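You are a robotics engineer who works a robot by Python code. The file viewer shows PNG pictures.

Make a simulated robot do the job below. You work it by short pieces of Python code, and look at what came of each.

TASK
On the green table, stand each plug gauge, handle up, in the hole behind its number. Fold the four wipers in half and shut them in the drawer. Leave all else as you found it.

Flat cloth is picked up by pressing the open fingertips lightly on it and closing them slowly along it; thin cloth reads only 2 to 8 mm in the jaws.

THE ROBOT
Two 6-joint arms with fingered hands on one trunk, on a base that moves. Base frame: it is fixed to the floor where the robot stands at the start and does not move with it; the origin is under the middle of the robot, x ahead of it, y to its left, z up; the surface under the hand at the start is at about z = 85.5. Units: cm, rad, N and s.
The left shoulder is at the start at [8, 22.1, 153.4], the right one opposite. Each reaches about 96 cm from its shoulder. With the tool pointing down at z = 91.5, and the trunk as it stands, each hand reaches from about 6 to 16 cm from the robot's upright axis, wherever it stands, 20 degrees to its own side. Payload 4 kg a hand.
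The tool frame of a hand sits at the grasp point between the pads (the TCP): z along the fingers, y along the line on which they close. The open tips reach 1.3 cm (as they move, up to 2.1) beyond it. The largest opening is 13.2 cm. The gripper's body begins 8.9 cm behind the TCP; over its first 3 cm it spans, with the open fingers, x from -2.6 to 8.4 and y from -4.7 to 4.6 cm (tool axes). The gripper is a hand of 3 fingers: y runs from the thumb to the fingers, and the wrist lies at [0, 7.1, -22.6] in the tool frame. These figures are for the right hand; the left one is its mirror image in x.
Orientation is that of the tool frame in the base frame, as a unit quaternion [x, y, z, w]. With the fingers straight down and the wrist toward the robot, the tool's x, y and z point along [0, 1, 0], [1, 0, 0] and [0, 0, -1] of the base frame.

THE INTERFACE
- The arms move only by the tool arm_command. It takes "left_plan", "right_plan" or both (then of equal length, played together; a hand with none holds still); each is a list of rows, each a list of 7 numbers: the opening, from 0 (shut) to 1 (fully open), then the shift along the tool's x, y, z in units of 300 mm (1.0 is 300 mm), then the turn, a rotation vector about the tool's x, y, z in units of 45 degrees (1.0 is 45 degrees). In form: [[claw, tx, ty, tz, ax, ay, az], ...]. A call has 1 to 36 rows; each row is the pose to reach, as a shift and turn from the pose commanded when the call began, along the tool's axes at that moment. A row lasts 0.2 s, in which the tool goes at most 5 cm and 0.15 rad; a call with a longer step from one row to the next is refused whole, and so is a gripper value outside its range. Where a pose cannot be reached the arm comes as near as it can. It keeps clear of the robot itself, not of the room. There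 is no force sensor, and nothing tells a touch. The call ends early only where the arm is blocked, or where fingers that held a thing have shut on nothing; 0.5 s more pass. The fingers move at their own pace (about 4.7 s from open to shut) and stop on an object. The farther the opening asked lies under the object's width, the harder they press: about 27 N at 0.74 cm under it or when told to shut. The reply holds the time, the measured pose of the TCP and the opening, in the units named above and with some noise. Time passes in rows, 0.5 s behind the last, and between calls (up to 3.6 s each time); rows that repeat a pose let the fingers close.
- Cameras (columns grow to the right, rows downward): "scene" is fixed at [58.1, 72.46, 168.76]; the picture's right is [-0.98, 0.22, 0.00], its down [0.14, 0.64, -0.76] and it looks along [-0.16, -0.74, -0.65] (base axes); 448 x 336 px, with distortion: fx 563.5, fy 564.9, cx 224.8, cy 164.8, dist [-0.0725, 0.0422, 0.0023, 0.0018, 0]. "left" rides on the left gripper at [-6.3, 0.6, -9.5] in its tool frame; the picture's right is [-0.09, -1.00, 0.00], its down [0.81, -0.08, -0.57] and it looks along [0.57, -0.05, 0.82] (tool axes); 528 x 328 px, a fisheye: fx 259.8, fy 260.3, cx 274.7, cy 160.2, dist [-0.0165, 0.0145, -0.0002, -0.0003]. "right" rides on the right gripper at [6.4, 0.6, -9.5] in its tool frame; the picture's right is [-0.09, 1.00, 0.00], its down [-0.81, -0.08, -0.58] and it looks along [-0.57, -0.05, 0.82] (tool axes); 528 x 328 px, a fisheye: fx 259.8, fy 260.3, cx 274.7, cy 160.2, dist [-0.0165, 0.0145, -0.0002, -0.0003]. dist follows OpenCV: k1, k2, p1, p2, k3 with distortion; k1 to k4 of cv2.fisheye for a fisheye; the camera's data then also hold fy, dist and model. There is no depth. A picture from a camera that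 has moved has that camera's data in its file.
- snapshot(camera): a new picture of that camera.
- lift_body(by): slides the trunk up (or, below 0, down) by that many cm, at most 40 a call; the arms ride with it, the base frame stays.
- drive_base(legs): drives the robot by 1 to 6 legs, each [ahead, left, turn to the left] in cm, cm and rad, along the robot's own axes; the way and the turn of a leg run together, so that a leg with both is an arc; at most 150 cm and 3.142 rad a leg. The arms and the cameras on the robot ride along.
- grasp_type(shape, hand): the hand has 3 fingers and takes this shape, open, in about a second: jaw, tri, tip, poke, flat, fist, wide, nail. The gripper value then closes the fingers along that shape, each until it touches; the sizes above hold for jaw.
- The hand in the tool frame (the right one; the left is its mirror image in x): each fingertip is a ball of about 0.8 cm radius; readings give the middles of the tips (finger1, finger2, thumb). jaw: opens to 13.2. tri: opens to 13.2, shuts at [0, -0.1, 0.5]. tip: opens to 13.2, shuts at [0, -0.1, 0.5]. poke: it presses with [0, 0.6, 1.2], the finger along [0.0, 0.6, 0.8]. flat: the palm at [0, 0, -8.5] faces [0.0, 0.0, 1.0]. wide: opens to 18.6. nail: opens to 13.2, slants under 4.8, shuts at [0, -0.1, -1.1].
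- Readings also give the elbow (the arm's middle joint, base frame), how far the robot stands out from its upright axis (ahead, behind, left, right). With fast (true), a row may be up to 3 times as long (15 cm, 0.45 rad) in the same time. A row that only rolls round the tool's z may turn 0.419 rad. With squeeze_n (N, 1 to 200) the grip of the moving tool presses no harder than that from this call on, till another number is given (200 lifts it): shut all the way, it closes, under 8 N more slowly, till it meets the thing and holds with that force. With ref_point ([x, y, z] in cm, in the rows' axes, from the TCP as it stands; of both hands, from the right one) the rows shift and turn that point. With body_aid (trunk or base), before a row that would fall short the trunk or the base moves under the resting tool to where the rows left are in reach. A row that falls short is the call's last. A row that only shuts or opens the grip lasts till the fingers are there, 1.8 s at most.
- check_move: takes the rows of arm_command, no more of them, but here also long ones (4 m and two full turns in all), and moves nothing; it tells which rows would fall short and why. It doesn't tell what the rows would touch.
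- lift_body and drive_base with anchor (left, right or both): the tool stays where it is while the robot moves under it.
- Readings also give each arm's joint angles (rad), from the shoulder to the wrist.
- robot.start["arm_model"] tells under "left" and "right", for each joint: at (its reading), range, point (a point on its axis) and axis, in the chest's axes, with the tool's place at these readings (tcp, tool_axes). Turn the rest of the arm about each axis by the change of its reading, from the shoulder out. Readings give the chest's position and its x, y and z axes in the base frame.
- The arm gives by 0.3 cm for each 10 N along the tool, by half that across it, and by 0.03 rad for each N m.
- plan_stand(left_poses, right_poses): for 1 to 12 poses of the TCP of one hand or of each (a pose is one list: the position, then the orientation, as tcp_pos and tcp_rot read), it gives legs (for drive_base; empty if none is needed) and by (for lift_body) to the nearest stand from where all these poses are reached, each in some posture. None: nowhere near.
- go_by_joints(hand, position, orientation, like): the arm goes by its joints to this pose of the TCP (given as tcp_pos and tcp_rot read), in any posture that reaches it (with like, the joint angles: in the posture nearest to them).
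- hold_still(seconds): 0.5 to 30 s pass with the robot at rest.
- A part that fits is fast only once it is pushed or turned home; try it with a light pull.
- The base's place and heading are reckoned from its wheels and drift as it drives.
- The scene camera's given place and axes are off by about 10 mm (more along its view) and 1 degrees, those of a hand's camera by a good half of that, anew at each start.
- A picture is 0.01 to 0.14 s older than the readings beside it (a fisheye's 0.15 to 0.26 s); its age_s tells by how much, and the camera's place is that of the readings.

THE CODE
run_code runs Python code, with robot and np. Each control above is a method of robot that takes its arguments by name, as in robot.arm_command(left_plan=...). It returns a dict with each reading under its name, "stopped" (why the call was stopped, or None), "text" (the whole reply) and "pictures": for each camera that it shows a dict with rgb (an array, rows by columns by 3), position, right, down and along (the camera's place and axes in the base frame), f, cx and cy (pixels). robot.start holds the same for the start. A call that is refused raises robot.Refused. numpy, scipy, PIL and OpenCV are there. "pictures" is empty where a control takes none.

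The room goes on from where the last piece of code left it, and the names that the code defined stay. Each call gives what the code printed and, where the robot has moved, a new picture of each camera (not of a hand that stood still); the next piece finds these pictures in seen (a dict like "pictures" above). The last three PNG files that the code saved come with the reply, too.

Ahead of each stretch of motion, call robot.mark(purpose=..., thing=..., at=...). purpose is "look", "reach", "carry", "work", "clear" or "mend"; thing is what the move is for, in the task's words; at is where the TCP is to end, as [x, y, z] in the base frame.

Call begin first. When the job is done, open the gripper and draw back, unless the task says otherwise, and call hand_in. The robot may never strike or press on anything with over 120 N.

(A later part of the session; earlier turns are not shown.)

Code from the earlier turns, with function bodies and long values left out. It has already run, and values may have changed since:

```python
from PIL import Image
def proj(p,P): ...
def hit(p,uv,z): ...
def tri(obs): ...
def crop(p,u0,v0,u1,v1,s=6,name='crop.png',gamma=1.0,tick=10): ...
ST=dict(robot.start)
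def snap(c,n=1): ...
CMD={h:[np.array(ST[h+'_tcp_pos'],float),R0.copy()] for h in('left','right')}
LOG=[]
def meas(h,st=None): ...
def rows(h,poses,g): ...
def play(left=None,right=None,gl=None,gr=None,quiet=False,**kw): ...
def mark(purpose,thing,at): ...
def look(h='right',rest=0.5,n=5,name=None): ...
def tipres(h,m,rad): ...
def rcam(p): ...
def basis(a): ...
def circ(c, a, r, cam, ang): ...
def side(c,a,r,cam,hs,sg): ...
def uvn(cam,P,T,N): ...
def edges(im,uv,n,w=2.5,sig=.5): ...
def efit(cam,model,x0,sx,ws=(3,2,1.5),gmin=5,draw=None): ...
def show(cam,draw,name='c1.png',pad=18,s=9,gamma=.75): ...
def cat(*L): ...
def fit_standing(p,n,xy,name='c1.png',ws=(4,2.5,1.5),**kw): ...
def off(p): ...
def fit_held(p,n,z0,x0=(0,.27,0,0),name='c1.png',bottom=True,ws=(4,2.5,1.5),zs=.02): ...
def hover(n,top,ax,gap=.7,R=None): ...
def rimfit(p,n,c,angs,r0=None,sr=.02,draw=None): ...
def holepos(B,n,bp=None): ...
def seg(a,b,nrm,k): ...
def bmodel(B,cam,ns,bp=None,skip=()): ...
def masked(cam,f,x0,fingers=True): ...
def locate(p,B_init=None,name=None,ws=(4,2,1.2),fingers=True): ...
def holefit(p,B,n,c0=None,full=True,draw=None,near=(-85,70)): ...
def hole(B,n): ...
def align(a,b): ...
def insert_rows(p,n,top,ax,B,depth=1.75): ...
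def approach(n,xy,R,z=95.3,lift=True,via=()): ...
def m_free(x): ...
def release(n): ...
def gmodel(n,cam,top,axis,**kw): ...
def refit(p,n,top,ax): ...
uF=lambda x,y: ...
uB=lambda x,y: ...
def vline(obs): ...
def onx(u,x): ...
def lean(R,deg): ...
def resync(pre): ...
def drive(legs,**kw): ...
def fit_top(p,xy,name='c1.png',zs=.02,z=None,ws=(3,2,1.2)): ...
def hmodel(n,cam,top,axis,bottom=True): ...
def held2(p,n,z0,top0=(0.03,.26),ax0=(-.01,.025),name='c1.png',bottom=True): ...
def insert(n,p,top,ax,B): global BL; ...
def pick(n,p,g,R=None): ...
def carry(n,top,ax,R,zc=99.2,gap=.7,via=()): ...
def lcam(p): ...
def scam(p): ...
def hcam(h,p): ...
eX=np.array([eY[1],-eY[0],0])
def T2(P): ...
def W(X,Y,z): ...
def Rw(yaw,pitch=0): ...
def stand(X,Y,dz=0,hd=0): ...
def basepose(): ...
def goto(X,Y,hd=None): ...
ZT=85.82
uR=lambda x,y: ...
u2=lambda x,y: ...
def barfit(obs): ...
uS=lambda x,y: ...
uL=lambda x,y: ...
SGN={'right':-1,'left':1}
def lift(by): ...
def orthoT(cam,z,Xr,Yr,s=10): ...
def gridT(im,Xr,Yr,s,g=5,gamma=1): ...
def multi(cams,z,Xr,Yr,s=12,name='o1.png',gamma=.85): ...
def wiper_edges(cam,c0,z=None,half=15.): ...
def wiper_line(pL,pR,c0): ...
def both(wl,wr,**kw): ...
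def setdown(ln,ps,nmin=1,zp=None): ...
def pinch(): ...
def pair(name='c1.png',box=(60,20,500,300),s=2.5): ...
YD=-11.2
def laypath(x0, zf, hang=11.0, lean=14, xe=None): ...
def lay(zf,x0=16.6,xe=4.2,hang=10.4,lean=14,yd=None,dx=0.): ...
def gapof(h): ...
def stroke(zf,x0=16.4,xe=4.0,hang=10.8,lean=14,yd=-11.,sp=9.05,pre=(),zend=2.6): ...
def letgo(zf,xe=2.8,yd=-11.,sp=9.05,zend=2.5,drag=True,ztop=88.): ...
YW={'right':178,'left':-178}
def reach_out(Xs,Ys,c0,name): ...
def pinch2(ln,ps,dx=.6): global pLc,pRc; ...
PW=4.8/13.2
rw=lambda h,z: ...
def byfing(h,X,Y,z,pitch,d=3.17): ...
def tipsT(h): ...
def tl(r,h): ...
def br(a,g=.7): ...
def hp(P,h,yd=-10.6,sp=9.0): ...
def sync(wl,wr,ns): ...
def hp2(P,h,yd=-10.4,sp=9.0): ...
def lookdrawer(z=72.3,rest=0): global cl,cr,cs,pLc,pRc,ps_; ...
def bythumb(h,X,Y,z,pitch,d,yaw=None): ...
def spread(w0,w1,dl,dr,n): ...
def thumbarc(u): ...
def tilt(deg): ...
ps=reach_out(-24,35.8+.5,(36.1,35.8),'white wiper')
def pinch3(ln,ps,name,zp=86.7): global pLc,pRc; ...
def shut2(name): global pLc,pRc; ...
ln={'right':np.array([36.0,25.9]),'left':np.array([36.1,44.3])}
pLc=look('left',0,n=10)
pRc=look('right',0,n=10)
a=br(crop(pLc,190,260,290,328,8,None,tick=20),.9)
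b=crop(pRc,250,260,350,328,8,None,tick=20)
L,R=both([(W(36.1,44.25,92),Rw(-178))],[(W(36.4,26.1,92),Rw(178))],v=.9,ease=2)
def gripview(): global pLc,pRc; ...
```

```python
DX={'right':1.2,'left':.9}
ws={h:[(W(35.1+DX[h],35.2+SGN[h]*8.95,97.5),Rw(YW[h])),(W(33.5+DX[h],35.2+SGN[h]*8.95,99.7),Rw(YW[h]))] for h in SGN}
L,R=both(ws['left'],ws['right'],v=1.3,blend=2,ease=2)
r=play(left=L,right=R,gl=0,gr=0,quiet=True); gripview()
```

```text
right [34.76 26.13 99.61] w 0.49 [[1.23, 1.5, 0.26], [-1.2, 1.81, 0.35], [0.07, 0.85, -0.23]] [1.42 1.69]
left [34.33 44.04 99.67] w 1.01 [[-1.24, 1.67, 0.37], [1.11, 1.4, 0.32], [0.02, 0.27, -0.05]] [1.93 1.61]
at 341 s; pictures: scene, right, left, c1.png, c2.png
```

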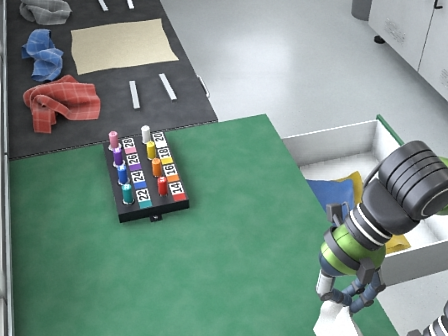

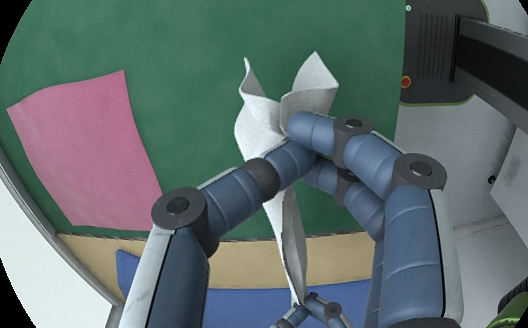

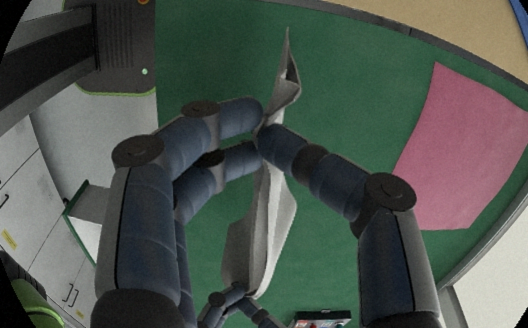

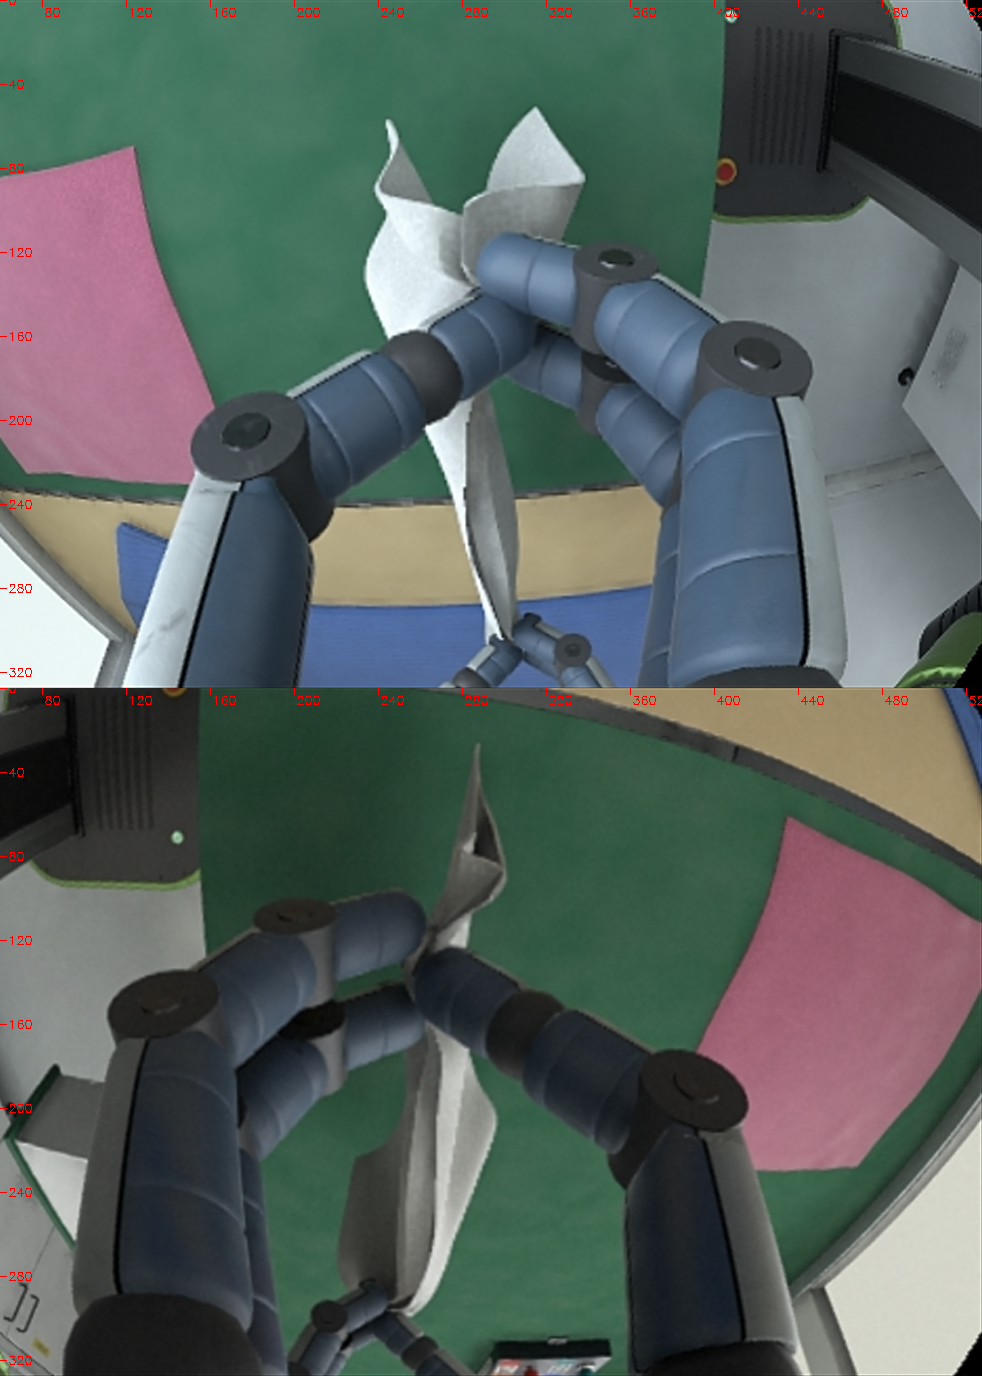

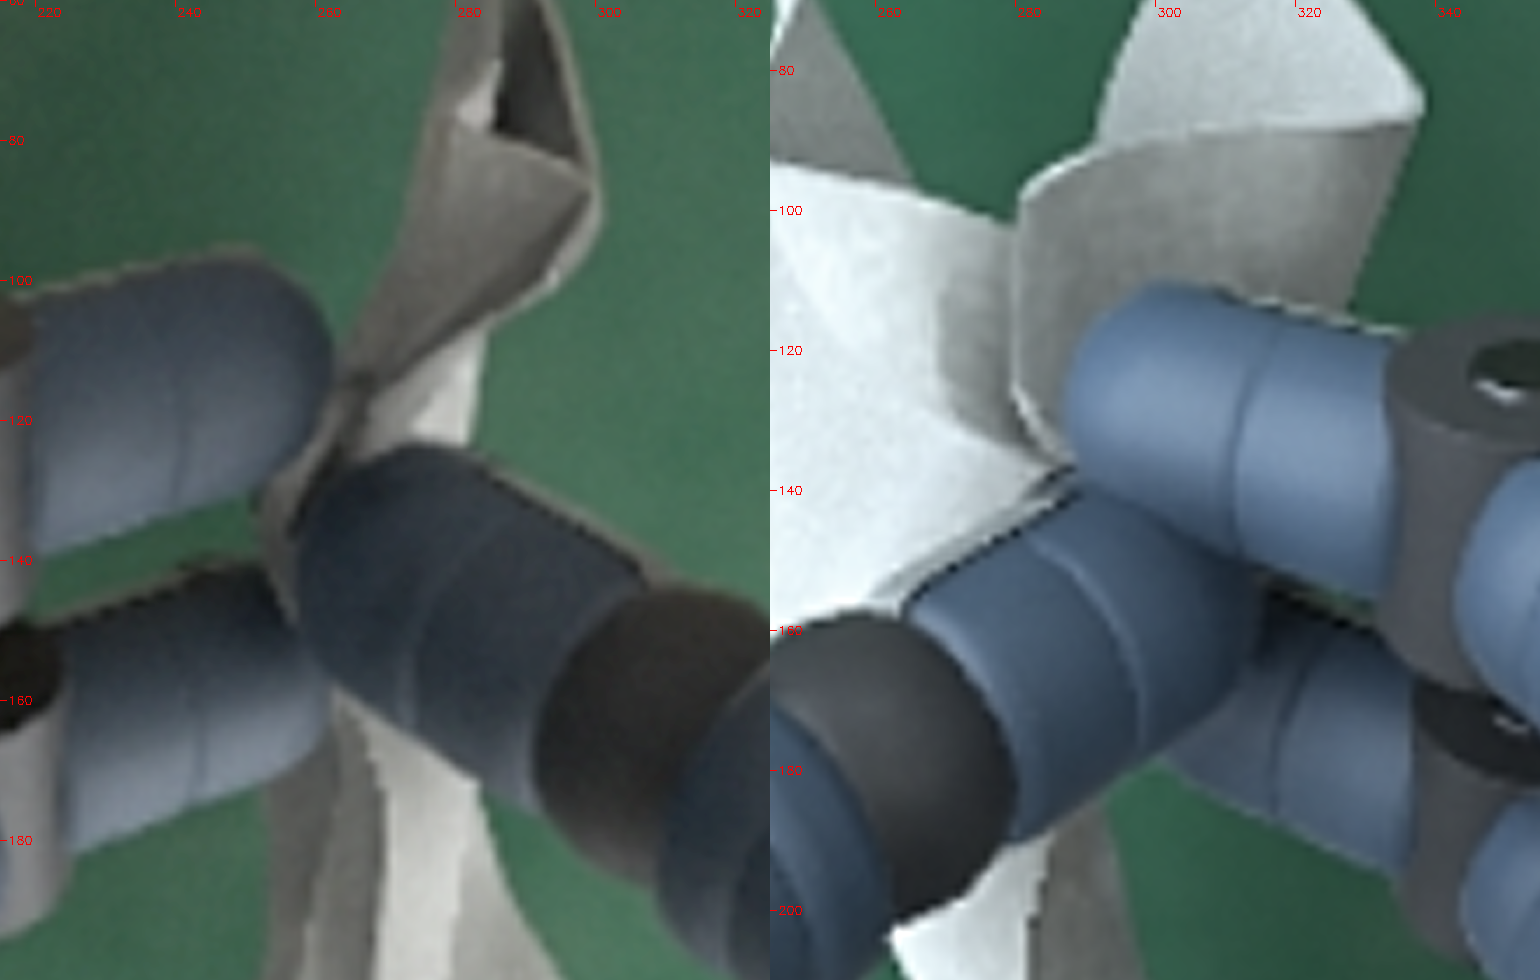

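```python
for i,r in enumerate(LOG):
    if not 94<=i<=108: continue
    s=f"{i} t{r['t']:.1f} "
    for h in('right','left'):
        p,R=tl(r,h); tp=np.array(r[h+'_fingertips'])
        s+=f"| {h[0]} {T2(p)} w{r[h+'_width']:.2f} y{tp[:,1]} z{tp[:,2]} g{np.linalg.norm(tp[:2]-tp[2],axis=1).round(2)} "
    print(s,r['stopped'] or '')
a=br(crop(pLc,180,190,310,328,7,None,tick=20),.8); b=crop(pRc,240,190,370,328,7,None,tick=20)
Image.fromarray(np.hstack([a,b])).save('c2.png')
```

```text
94 t182.5 | r [36.26 -1.93 87.04] w0.92 y[ 1.04  0.88 -0.3 ] z[ 0.14  0.42 -0.01] g[1.79 1.79] | l [37.08 16.3  87.04] w0.07 y[ 1.38  1.01 -0.39] z[0.43 0.5  0.22] g[2.13 1.85]  
95 t184.9 | r [36.2  -1.85 89.05] w0.09 y[0.64 0.58 0.06] z[0.11 0.54 0.05] g[1.34 1.41] | l [37.09 16.32 89.16] w0.04 y[ 1.38  1.04 -0.39] z[0.43 0.54 0.22] g[2.13 1.91]  
96 t185.4 | r [36.21 -1.84 89.05] w0.05 y[0.64 0.58 0.06] z[0.11 0.54 0.05] g[1.34 1.41] | l [37.09 16.32 89.16] w0.04 y[ 1.38  1.04 -0.39] z[0.43 0.54 0.22] g[2.13 1.91]  
97 t188.2 | r [36.26 -1.83 99.92] w0.05 y[0.64 0.52 0.06] z[0.11 0.52 0.05] g[1.34 1.4 ] | l [ 37.11  16.35 100.03] w0.04 y[ 1.38  1.04 -0.39] z[0.43 0.54 0.22] g[2.13 1.91]  
98 t188.8 | r [36.23 -1.88 99.91] w0.04 y[0.64 0.52 0.06] z[0.11 0.52 0.05] g[1.34 1.4 ] | l [ 37.12  16.34 100.03] w0.04 y[ 1.38  1.04 -0.39] z[0.43 0.54 0.22] g[2.13 1.91]  
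99 t191.7 | r [ 28.26 -20.18  99.89] w0.04 y[0.64 0.52 0.06] z[0.11 0.52 0.05] g[1.34 1.4 ] | l [ 29.11  -1.97 100.  ] w0.04 y[ 1.38  1.04 -0.39] z[0.43 0.54 0.22] g[2.13 1.91]  
100 t192.3 | r [ 28.23 -20.21  99.89] w0.04 y[0.64 0.52 0.06] z[0.11 0.52 0.05] g[1.34 1.4 ] | l [ 29.08  -2.   100.01] w0.04 y[ 1.38  1.04 -0.39] z[0.43 0.54 0.22] g[2.13 1.91]  
101 t199.0 | r [  4.09 -20.23  74.4 ] w0.07 y[ 1.29  0.4  -0.24] z[0.38 0.43 0.2 ] g[1.99 1.31] | l [ 4.15 -1.95 74.5 ] w0.02 y[ 1.29  1.04 -0.21] z[0.41 0.54 0.26] g[1.89 1.79]  
102 t199.5 | r [  4.05 -20.22  74.38] w0.07 y[ 1.29  0.4  -0.24] z[0.38 0.43 0.2 ] g[1.99 1.31] | l [ 4.15 -1.96 74.51] w0.02 y[ 1.29  1.04 -0.21] z[0.41 0.54 0.26] g[1.89 1.79]  
103 t203.5 | r [  9.99 -27.57  88.91] w5.62 y[ 3.52  3.62 -3.73] z[0.5  0.44 0.37] g[7.36 7.44] | l [ 10.02  -8.19 100.04] w0.02 y[ 1.29  1.04 -0.21] z[0.41 0.54 0.26] g[1.89 1.79]  
104 t204.5 | r [  9.99 -27.58  88.92] w5.62 y[ 3.52  3.62 -3.73] z[0.5  0.44 0.37] g[7.36 7.44] | l [ 10.03  -8.19 100.05] w0.02 y[ 1.29  1.04 -0.21] z[0.41 0.54 0.26] g[1.89 1.79]  
105 t212.8 | r [  8.49 -21.56  83.98] w5.62 y[ 3.52  3.62 -3.73] z[0.5  0.44 0.37] g[7.36 7.44] | l [ 7.99 -2.02 76.21] w0.02 y[ 1.29  1.04 -0.21] z[0.41 0.54 0.26] g[1.89 1.79]  
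106 t213.3 | r [  8.48 -21.55  83.93] w5.62 y[ 3.52  3.62 -3.73] z[0.5  0.44 0.37] g[7.36 7.44] | l [ 7.98 -2.02 76.22] w0.02 y[ 1.29  1.04 -0.21] z[0.41 0.54 0.26] g[1.89 1.79]  
107 t216.2 | r [  7.34 -19.55  72.92] w3.91 y[ 2.72  2.72 -2.83] z[0.53 0.49 0.4 ] g[5.68 5.68] | l [ 7.97 -2.03 76.22] w0.02 y[ 1.29  1.04 -0.21] z[0.41 0.54 0.26] g[1.89 1.79]  
108 t218.8 | r [  7.35 -19.53  72.98] w0.00 y[ 0.95  0.59 -0.56] z[0.43 0.62 0.42] g[1.97 1.63] | l [ 7.96 -2.02 76.23] w0.02 y[ 1.29  1.04 -0.21] z[0.41 0.54 0.26] g[1.89 1.79]
at 341 s; pictures: c2.png
```

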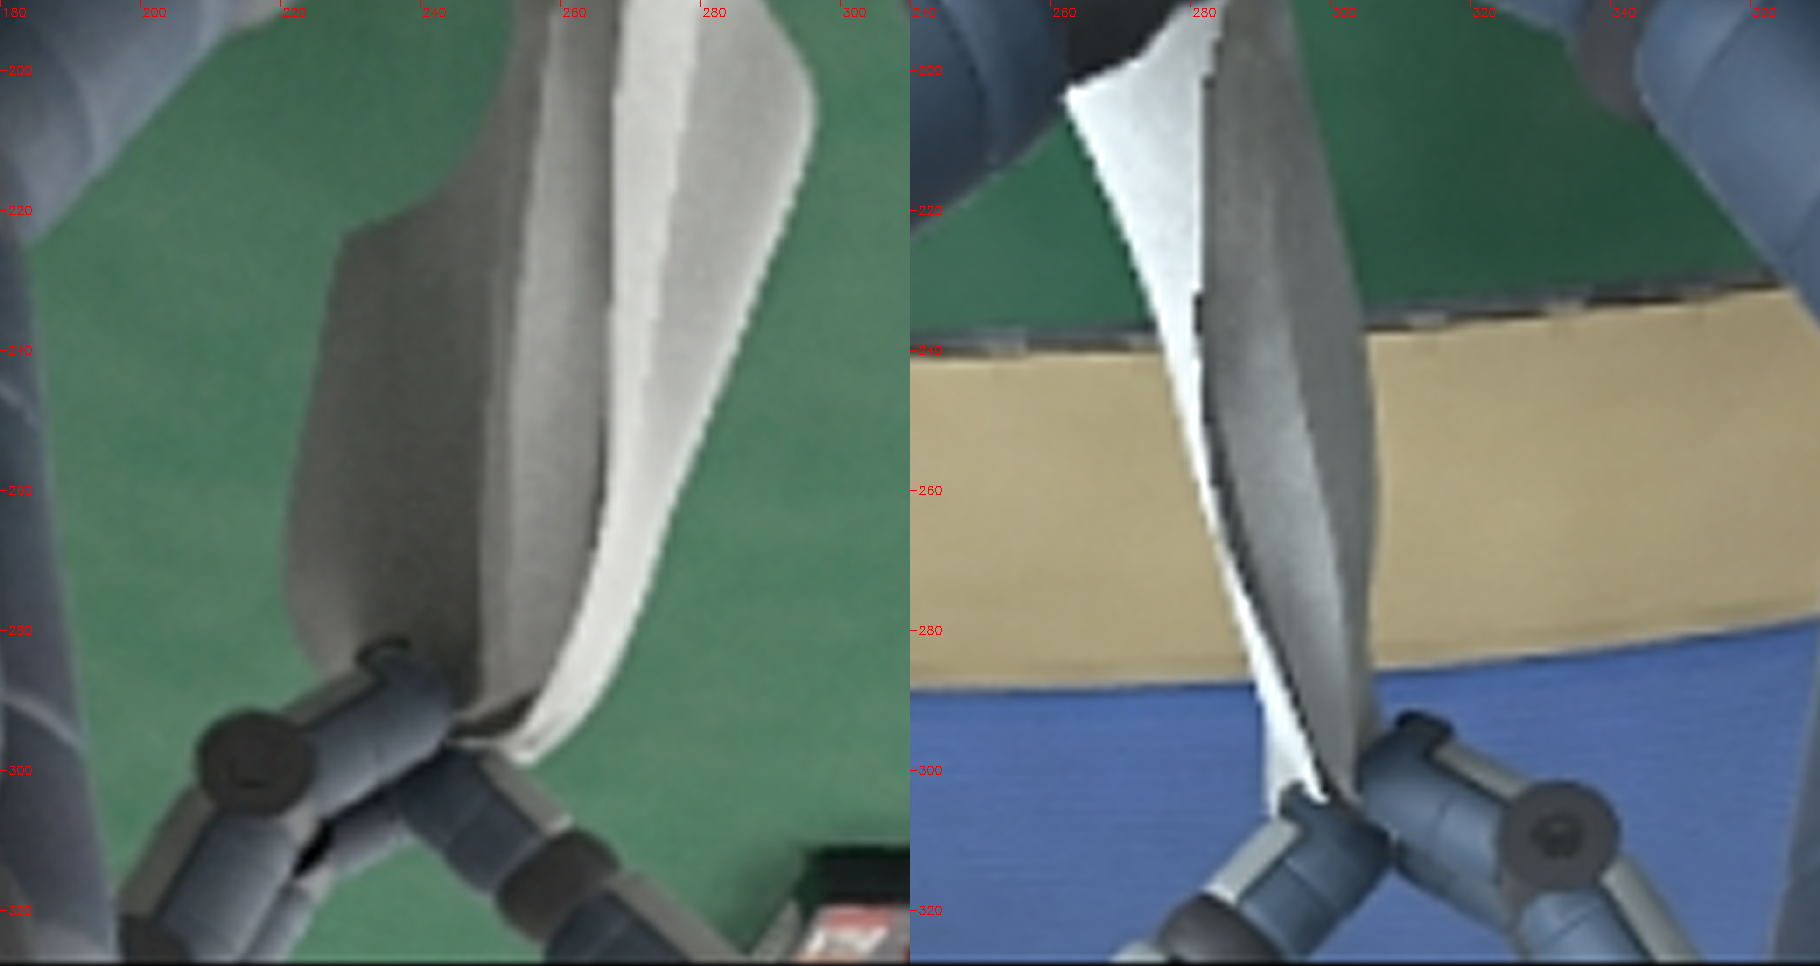

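```python
cl,cr=lcam(pLc),rcam(pRc); ps_,_=snap('scene',5); cs=scam(ps_)
for nm,o in[('R near',[(cr,(315,52)),(cl,(250,213))]),('R near b',[(cr,(337.5,86)),(cl,(229,224))]),('R far',[(cr,(245,57)),(cl,(282,183))]),('R far b',[(cr,(238,88)),(cl,(296,205))]),('L',[(cl,(287.5,27)),(cr,(262,203))])]:
    t=tri(o); print(nm,T2(t[0]),np.round(t[1],1).tolist())
for z in(87,88,89,90,91): print(z,'Rn',T2(hit(cr,(315,52),z)),np.round(proj(cl,hit(cr,(315,52),z))),'Rf',T2(hit(cr,(245,57),z)),np.round(proj(cl,hit(cr,(245,57),z))),'L',T2(hit(cl,(287.5,27),z)),np.round(proj(cr,hit(cl,(287.5,27),z))))
a=br(crop(pLc,200,10,330,250,4,None,tick=20),.8); b=crop(pRc,220,30,350,270,4,None,tick=20)
Image.fromarray(np.hstack([a,b])).save('c2.png')
```

```text
R near [32.44 24.49 86.81] [[-15.0, 2.2], [-10.0, 0.5]]
R near b [30.67 26.36 90.52] [[-9.1, 0.5], [-6.0, 0.4]]
R far [38.02 25.51 80.9 ] [[0.1, -0.0], [0.1, 0.0]]
R far b [38.84 27.18 86.77] [[-5.8, 1.4], [-4.3, -0.8]]
L [36.96 47.03 81.42] [[16.6, 4.4], [12.1, -0.6]]
87 Rn [31.14 24.33 87.  ] [230. 214.] Rf [37.19 24.23 87.  ] [275. 220.] L [34.76 47.81 87.  ] [291. 234.]
88 Rn [31.27 24.12 88.  ] [230. 221.] Rf [37.05 24.02 88.  ] [274. 226.] L [34.69 47.92 88.  ] [291. 240.]
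89 Rn [31.4 23.9 89. ] [230. 228.] Rf [36.91 23.81 89.  ] [273. 233.] L [34.62 48.02 89.  ] [292. 246.]
90 Rn [31.54 23.69 90.  ] [230. 235.] Rf [36.78 23.6  90.  ] [272. 240.] L [34.56 48.13 90.  ] [293. 253.]
91 Rn [31.67 23.47 91.  ] [230. 243.] Rf [36.64 23.39 91.  ] [270. 247.] L [34.49 48.24 91.  ] [294. 259.]
at 341 s; pictures: c2.png
```

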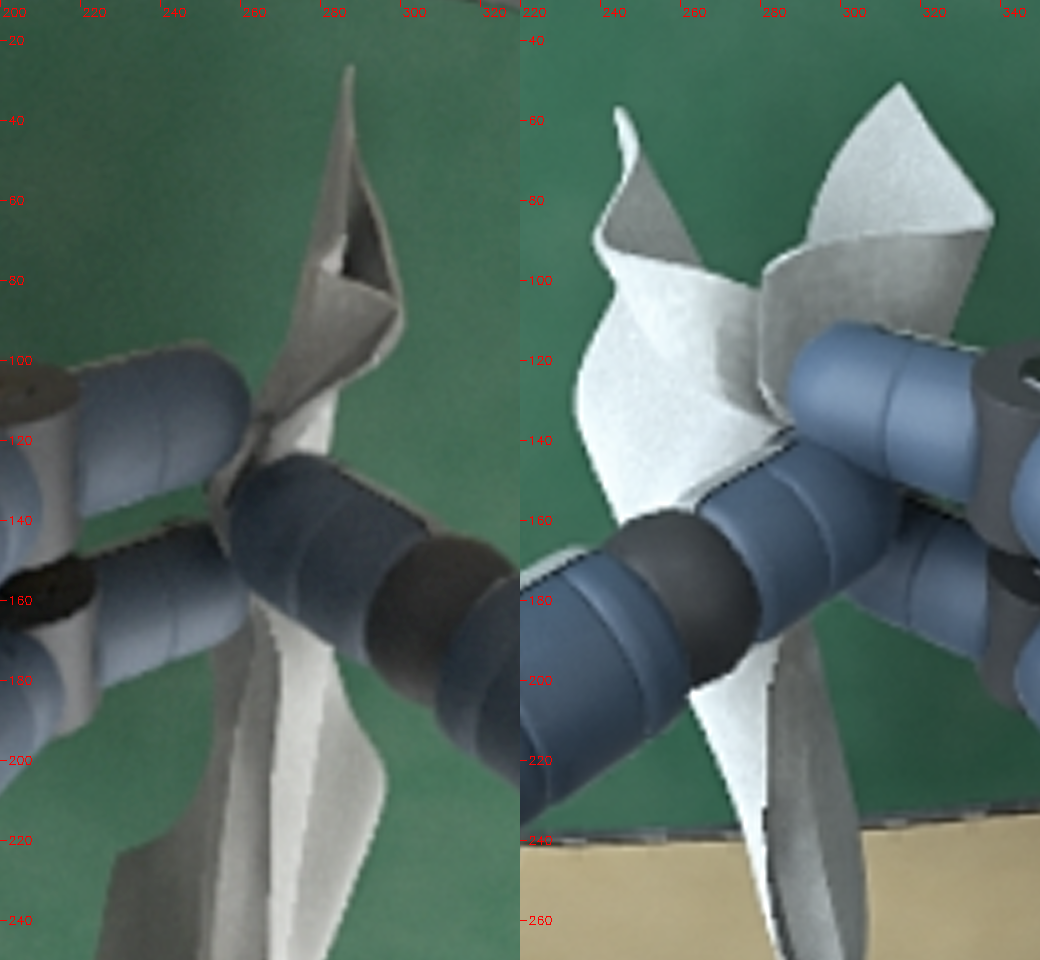

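```python
r=goto(-32,YD+.7)
gripview(); ps_,_=snap('scene',5); cs=scam(ps_); crop(ps_,230,80,448,290,4.5,'s1.png')
cl,cr=lcam(pLc),rcam(pRc); multi([cl,cr],72.2,(-10,28),(-34,12),13)
```

```text
leg [ -7.49 -45.82] -0.568241298287739
left [27.09  1.53 99.65] dcmd [-0.06 -0.12 -0.03] rot [-0.16 -0.01  0.86] w 1.01 q [-0.314, 0.344, 0.0, 1.85, -0.225, -1.525, -2.855]
right [ 29.08 -16.21  99.64] dcmd [ 0.07 -0.12 -0.09] rot [ 0.25 -0.07  1.05] w 0.49 q [-0.272, 0.335, 0.0, 1.861, -0.187, -1.517, -2.897]
t 343.5 chest [-30.81, -12.15, 139.51] base [-30.92, -12.05, 0.098] out [65.0, 29.0, 31.0, 31.0]
right [ 27.42 -18.88  99.64] w 0.49 [[1.23, 1.5, 0.26], [-1.2, 1.81, 0.35], [0.07, 0.85, -0.23]] [1.42 1.69]
left [27.11 -1.03 99.65] w 1.01 [[-1.24, 1.67, 0.37], [1.11, 1.4, 0.32], [0.02, 0.27, -0.05]] [1.93 1.61]
at 344 s; pictures: scene, right, left, c2.png, s1.png, o1.png
```

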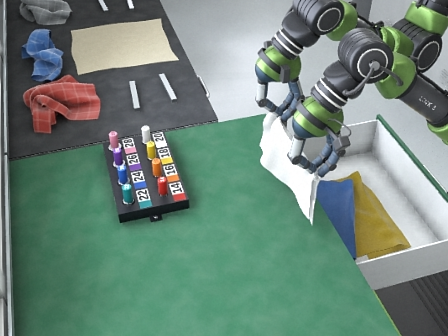

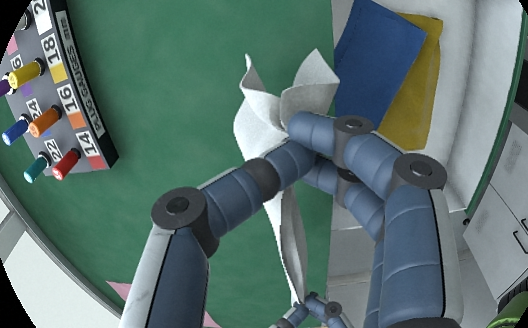

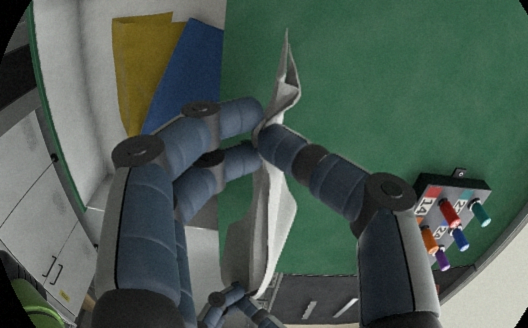

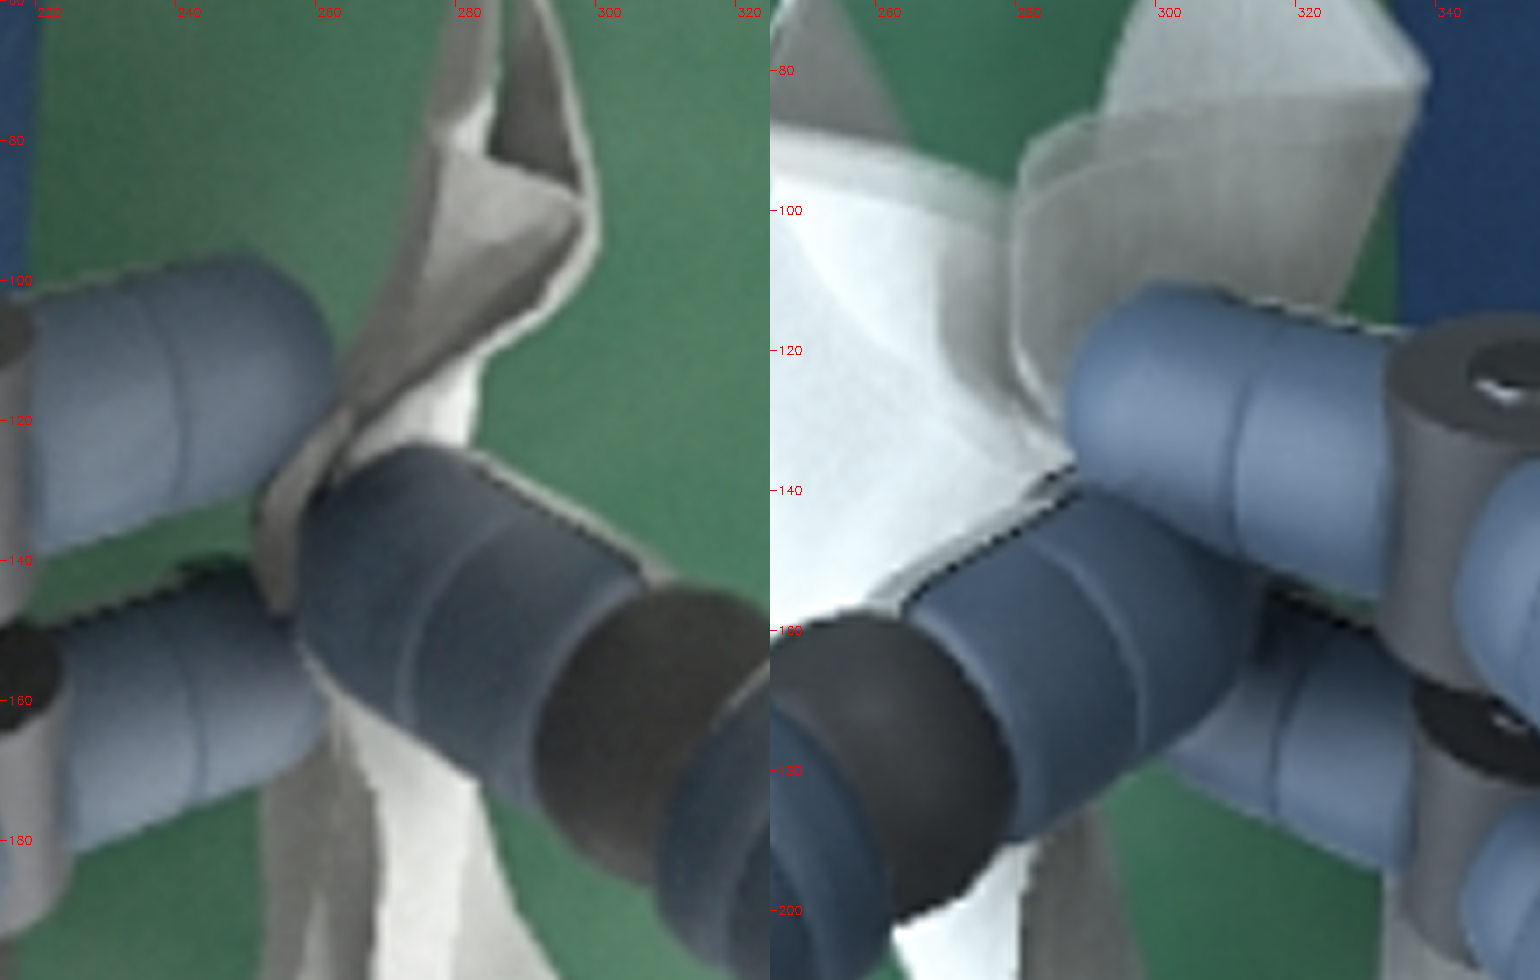

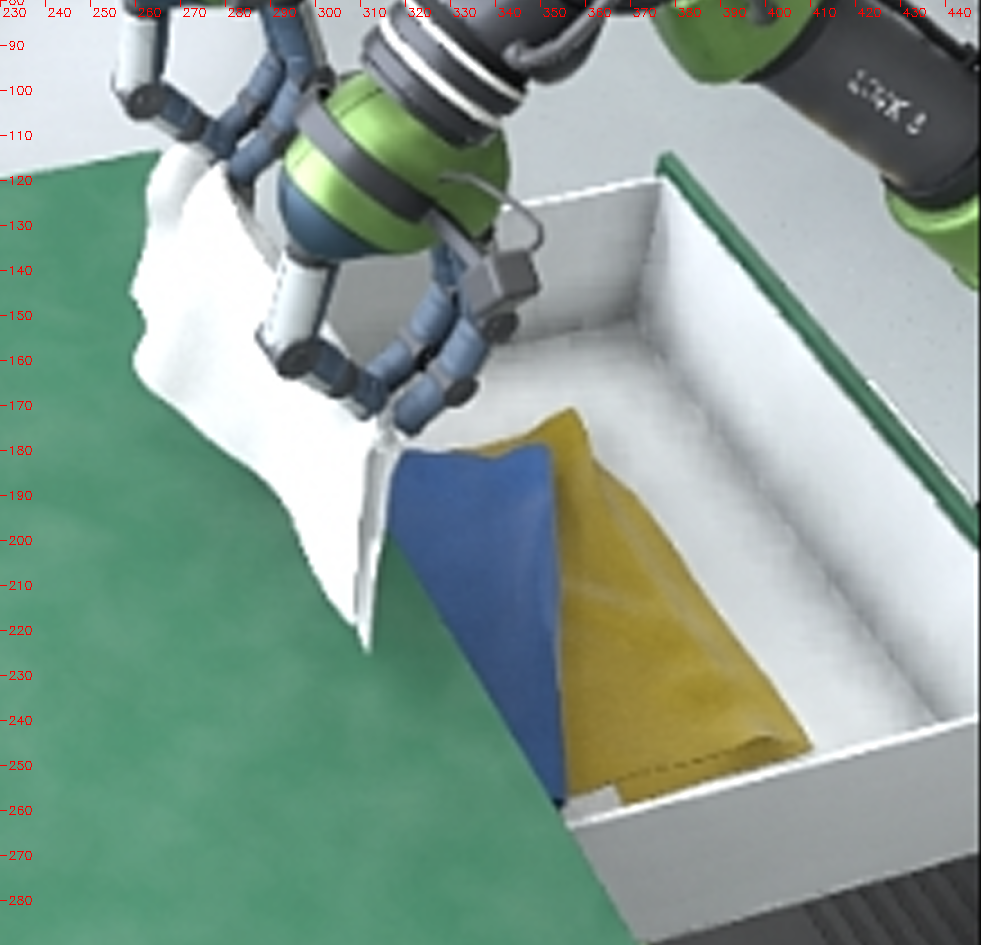

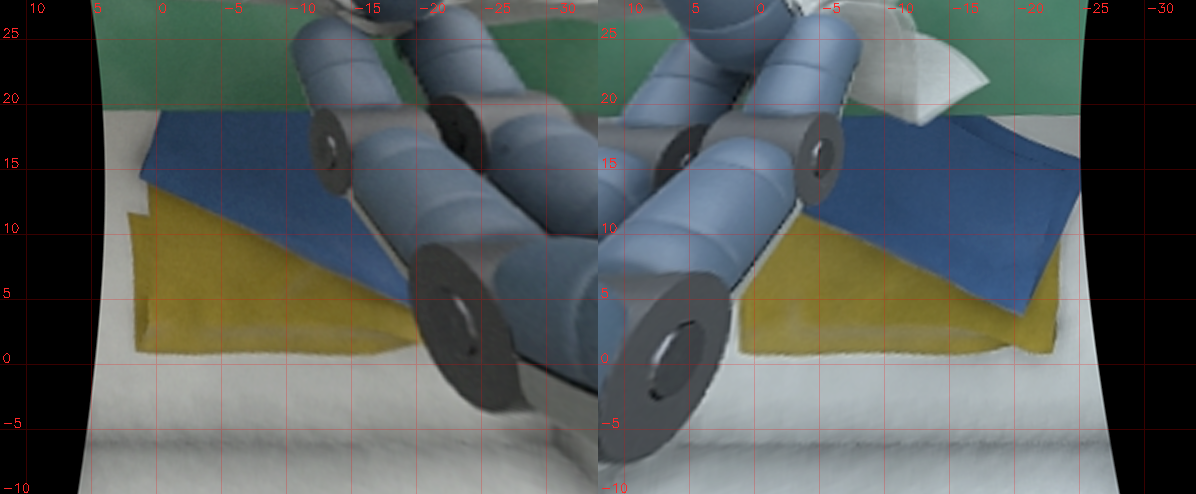

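```python
def lay(yd,sp,hend,xe=4.2,dh=0.):
    A=[(18.4,27.2,1),(16.9,19.5,4),(17.0,14.2+dh,8)]
    La,Ra_=both(hp2(A,'left',yd,sp),hp2(A,'right',yd,sp),v=1.8,blend=3.5,ease=2)
    B=lambda h:[(16.2,11.9+dh,9),(13.6,9.4+dh,10),(9.8,7.0+dh*.8,12),(xe+2.2,hend[h]+1.3,13),(xe,hend[h],13)]
    keep={h:CMD[h] for h in SGN}; CMD['left']=list(La[-1]); CMD['right']=list(Ra_[-1])
    Lb,Rb_=sync(hp2(B('left'),'left',yd,sp),hp2(B('right'),'right',yd,sp),[2,3,4,4,3]); CMD.update(keep)
    L,R=La+Lb,Ra_+Rb_
    ck=robot.check_move(left_plan=rows('left',L,0),right_plan=rows('right',R,0))['text']; print(len(L),ck)
    if 'short' in ck: return
    return play(left=L,right=R,gl=0,gr=0,quiet=True)
mark('carry','white wiper',W(5.4,-19,76))
r=lay(-10.0,8.92,{'left':3.2,'right':3.8}); lookdrawer(72.8)
```

```text
31 every row is in reach
left fingertips at the last pose, as now bent (base frame): [[3.6, -0.2, 74.7], [4.1, -2.6, 74.8], [5.0, -1.2, 75.5]]
right fingertips at the last pose, as now bent (base frame): [[6.0, -20.2, 75.3], [5.5, -17.8, 75.2], [6.4, -19.0, 76.0]]
right [  5.46 -19.52  75.99] 0.47 [1.42 1.69]
left [ 5.05 -1.75 75.47] 0.99 [1.93 1.61]
at 351 s; pictures: scene, right, left, c2.png, o1.png, s1.png
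```

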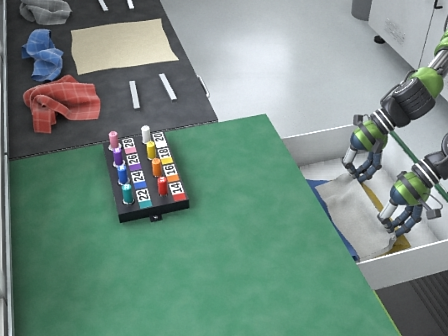

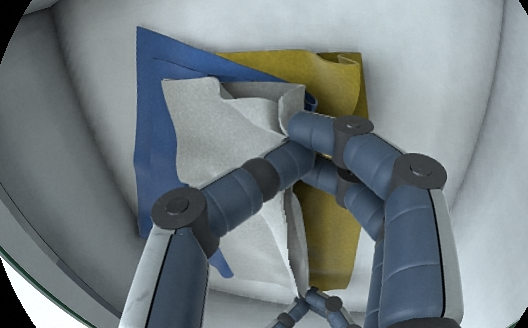

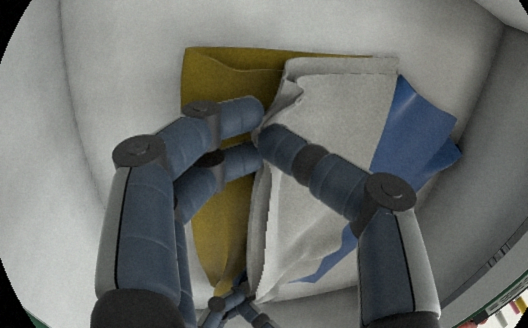

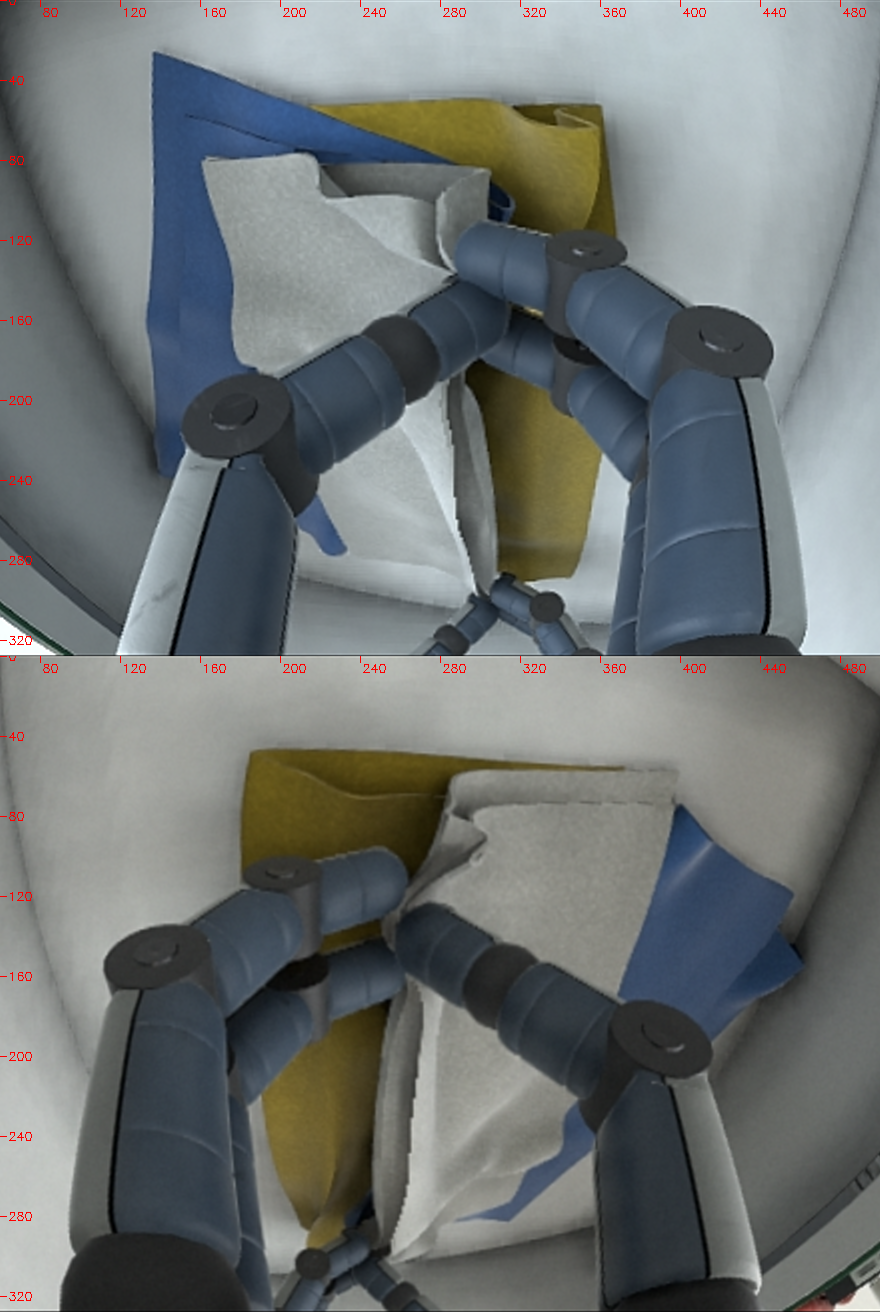

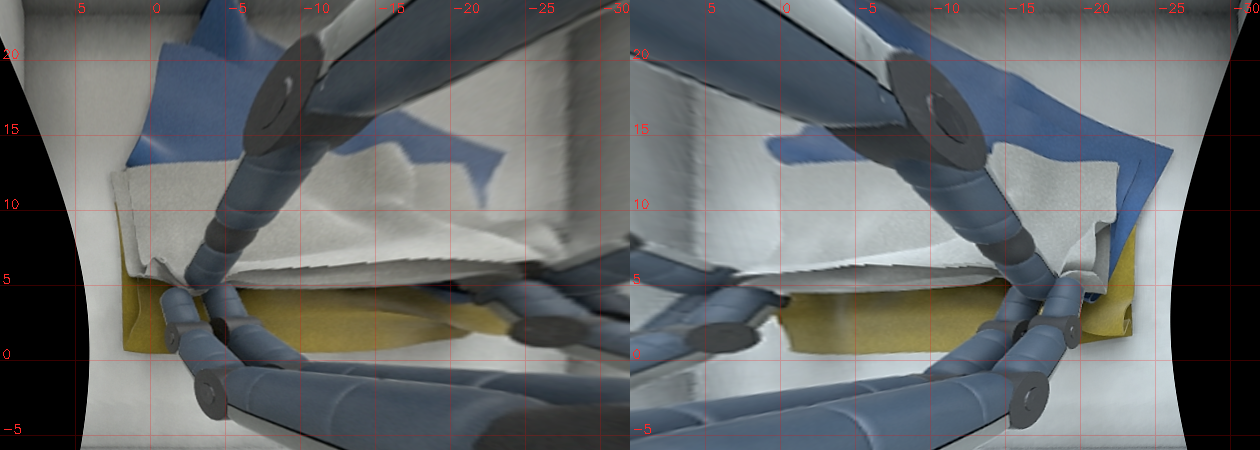

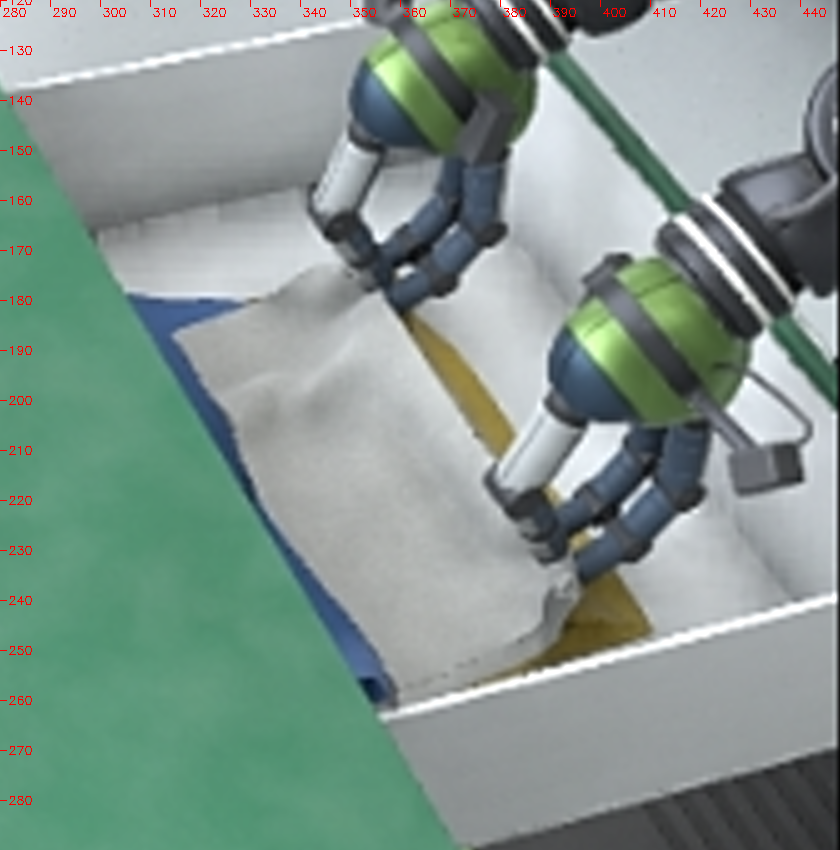

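```python
def release(name,gopen=3.6):
    mark('clear',name,W(11,-19,89))
    pl,Rl=CMD['left'][0].copy(),CMD['left'][1].copy(); pr,Rr=CMD['right'][0].copy(),CMD['right'][1].copy()
    yl,yr=T2(pl)[1],T2(pr)[1]
    wl=[(pl+W(-.6,0,0),Rl),(pl+W(-.6,0,3.5),Rw(-178,8)),(W(10,yl,89),Rw(-178,1))]
    wr=[(pr+W(-.6,0,0),Rr),(pr+W(-.6,0,3.5),Rw(178,8)),(W(10,yr,89),Rw(178,1))]
    L,R=sync(wl,wr,[6,3,6])
    return play(left=L,right=R,gl=[gopen/13.2]*9+[PW],gr=[gopen/13.2]*9+[PW],quiet=True)
r=release('white wiper'); lookdrawer(72.2,.5); multi([cl,cr],72.2,(-4,28),(-32,10),16)
```

```text
right [ 10.05 -19.52  88.9 ] 4.84 [6.71 6.68]
left [ 9.92 -1.64 88.99] 4.77 [6.53 6.53]
at 356 s; pictures: scene, right, left, c2.png, s1.png, o1.png
```

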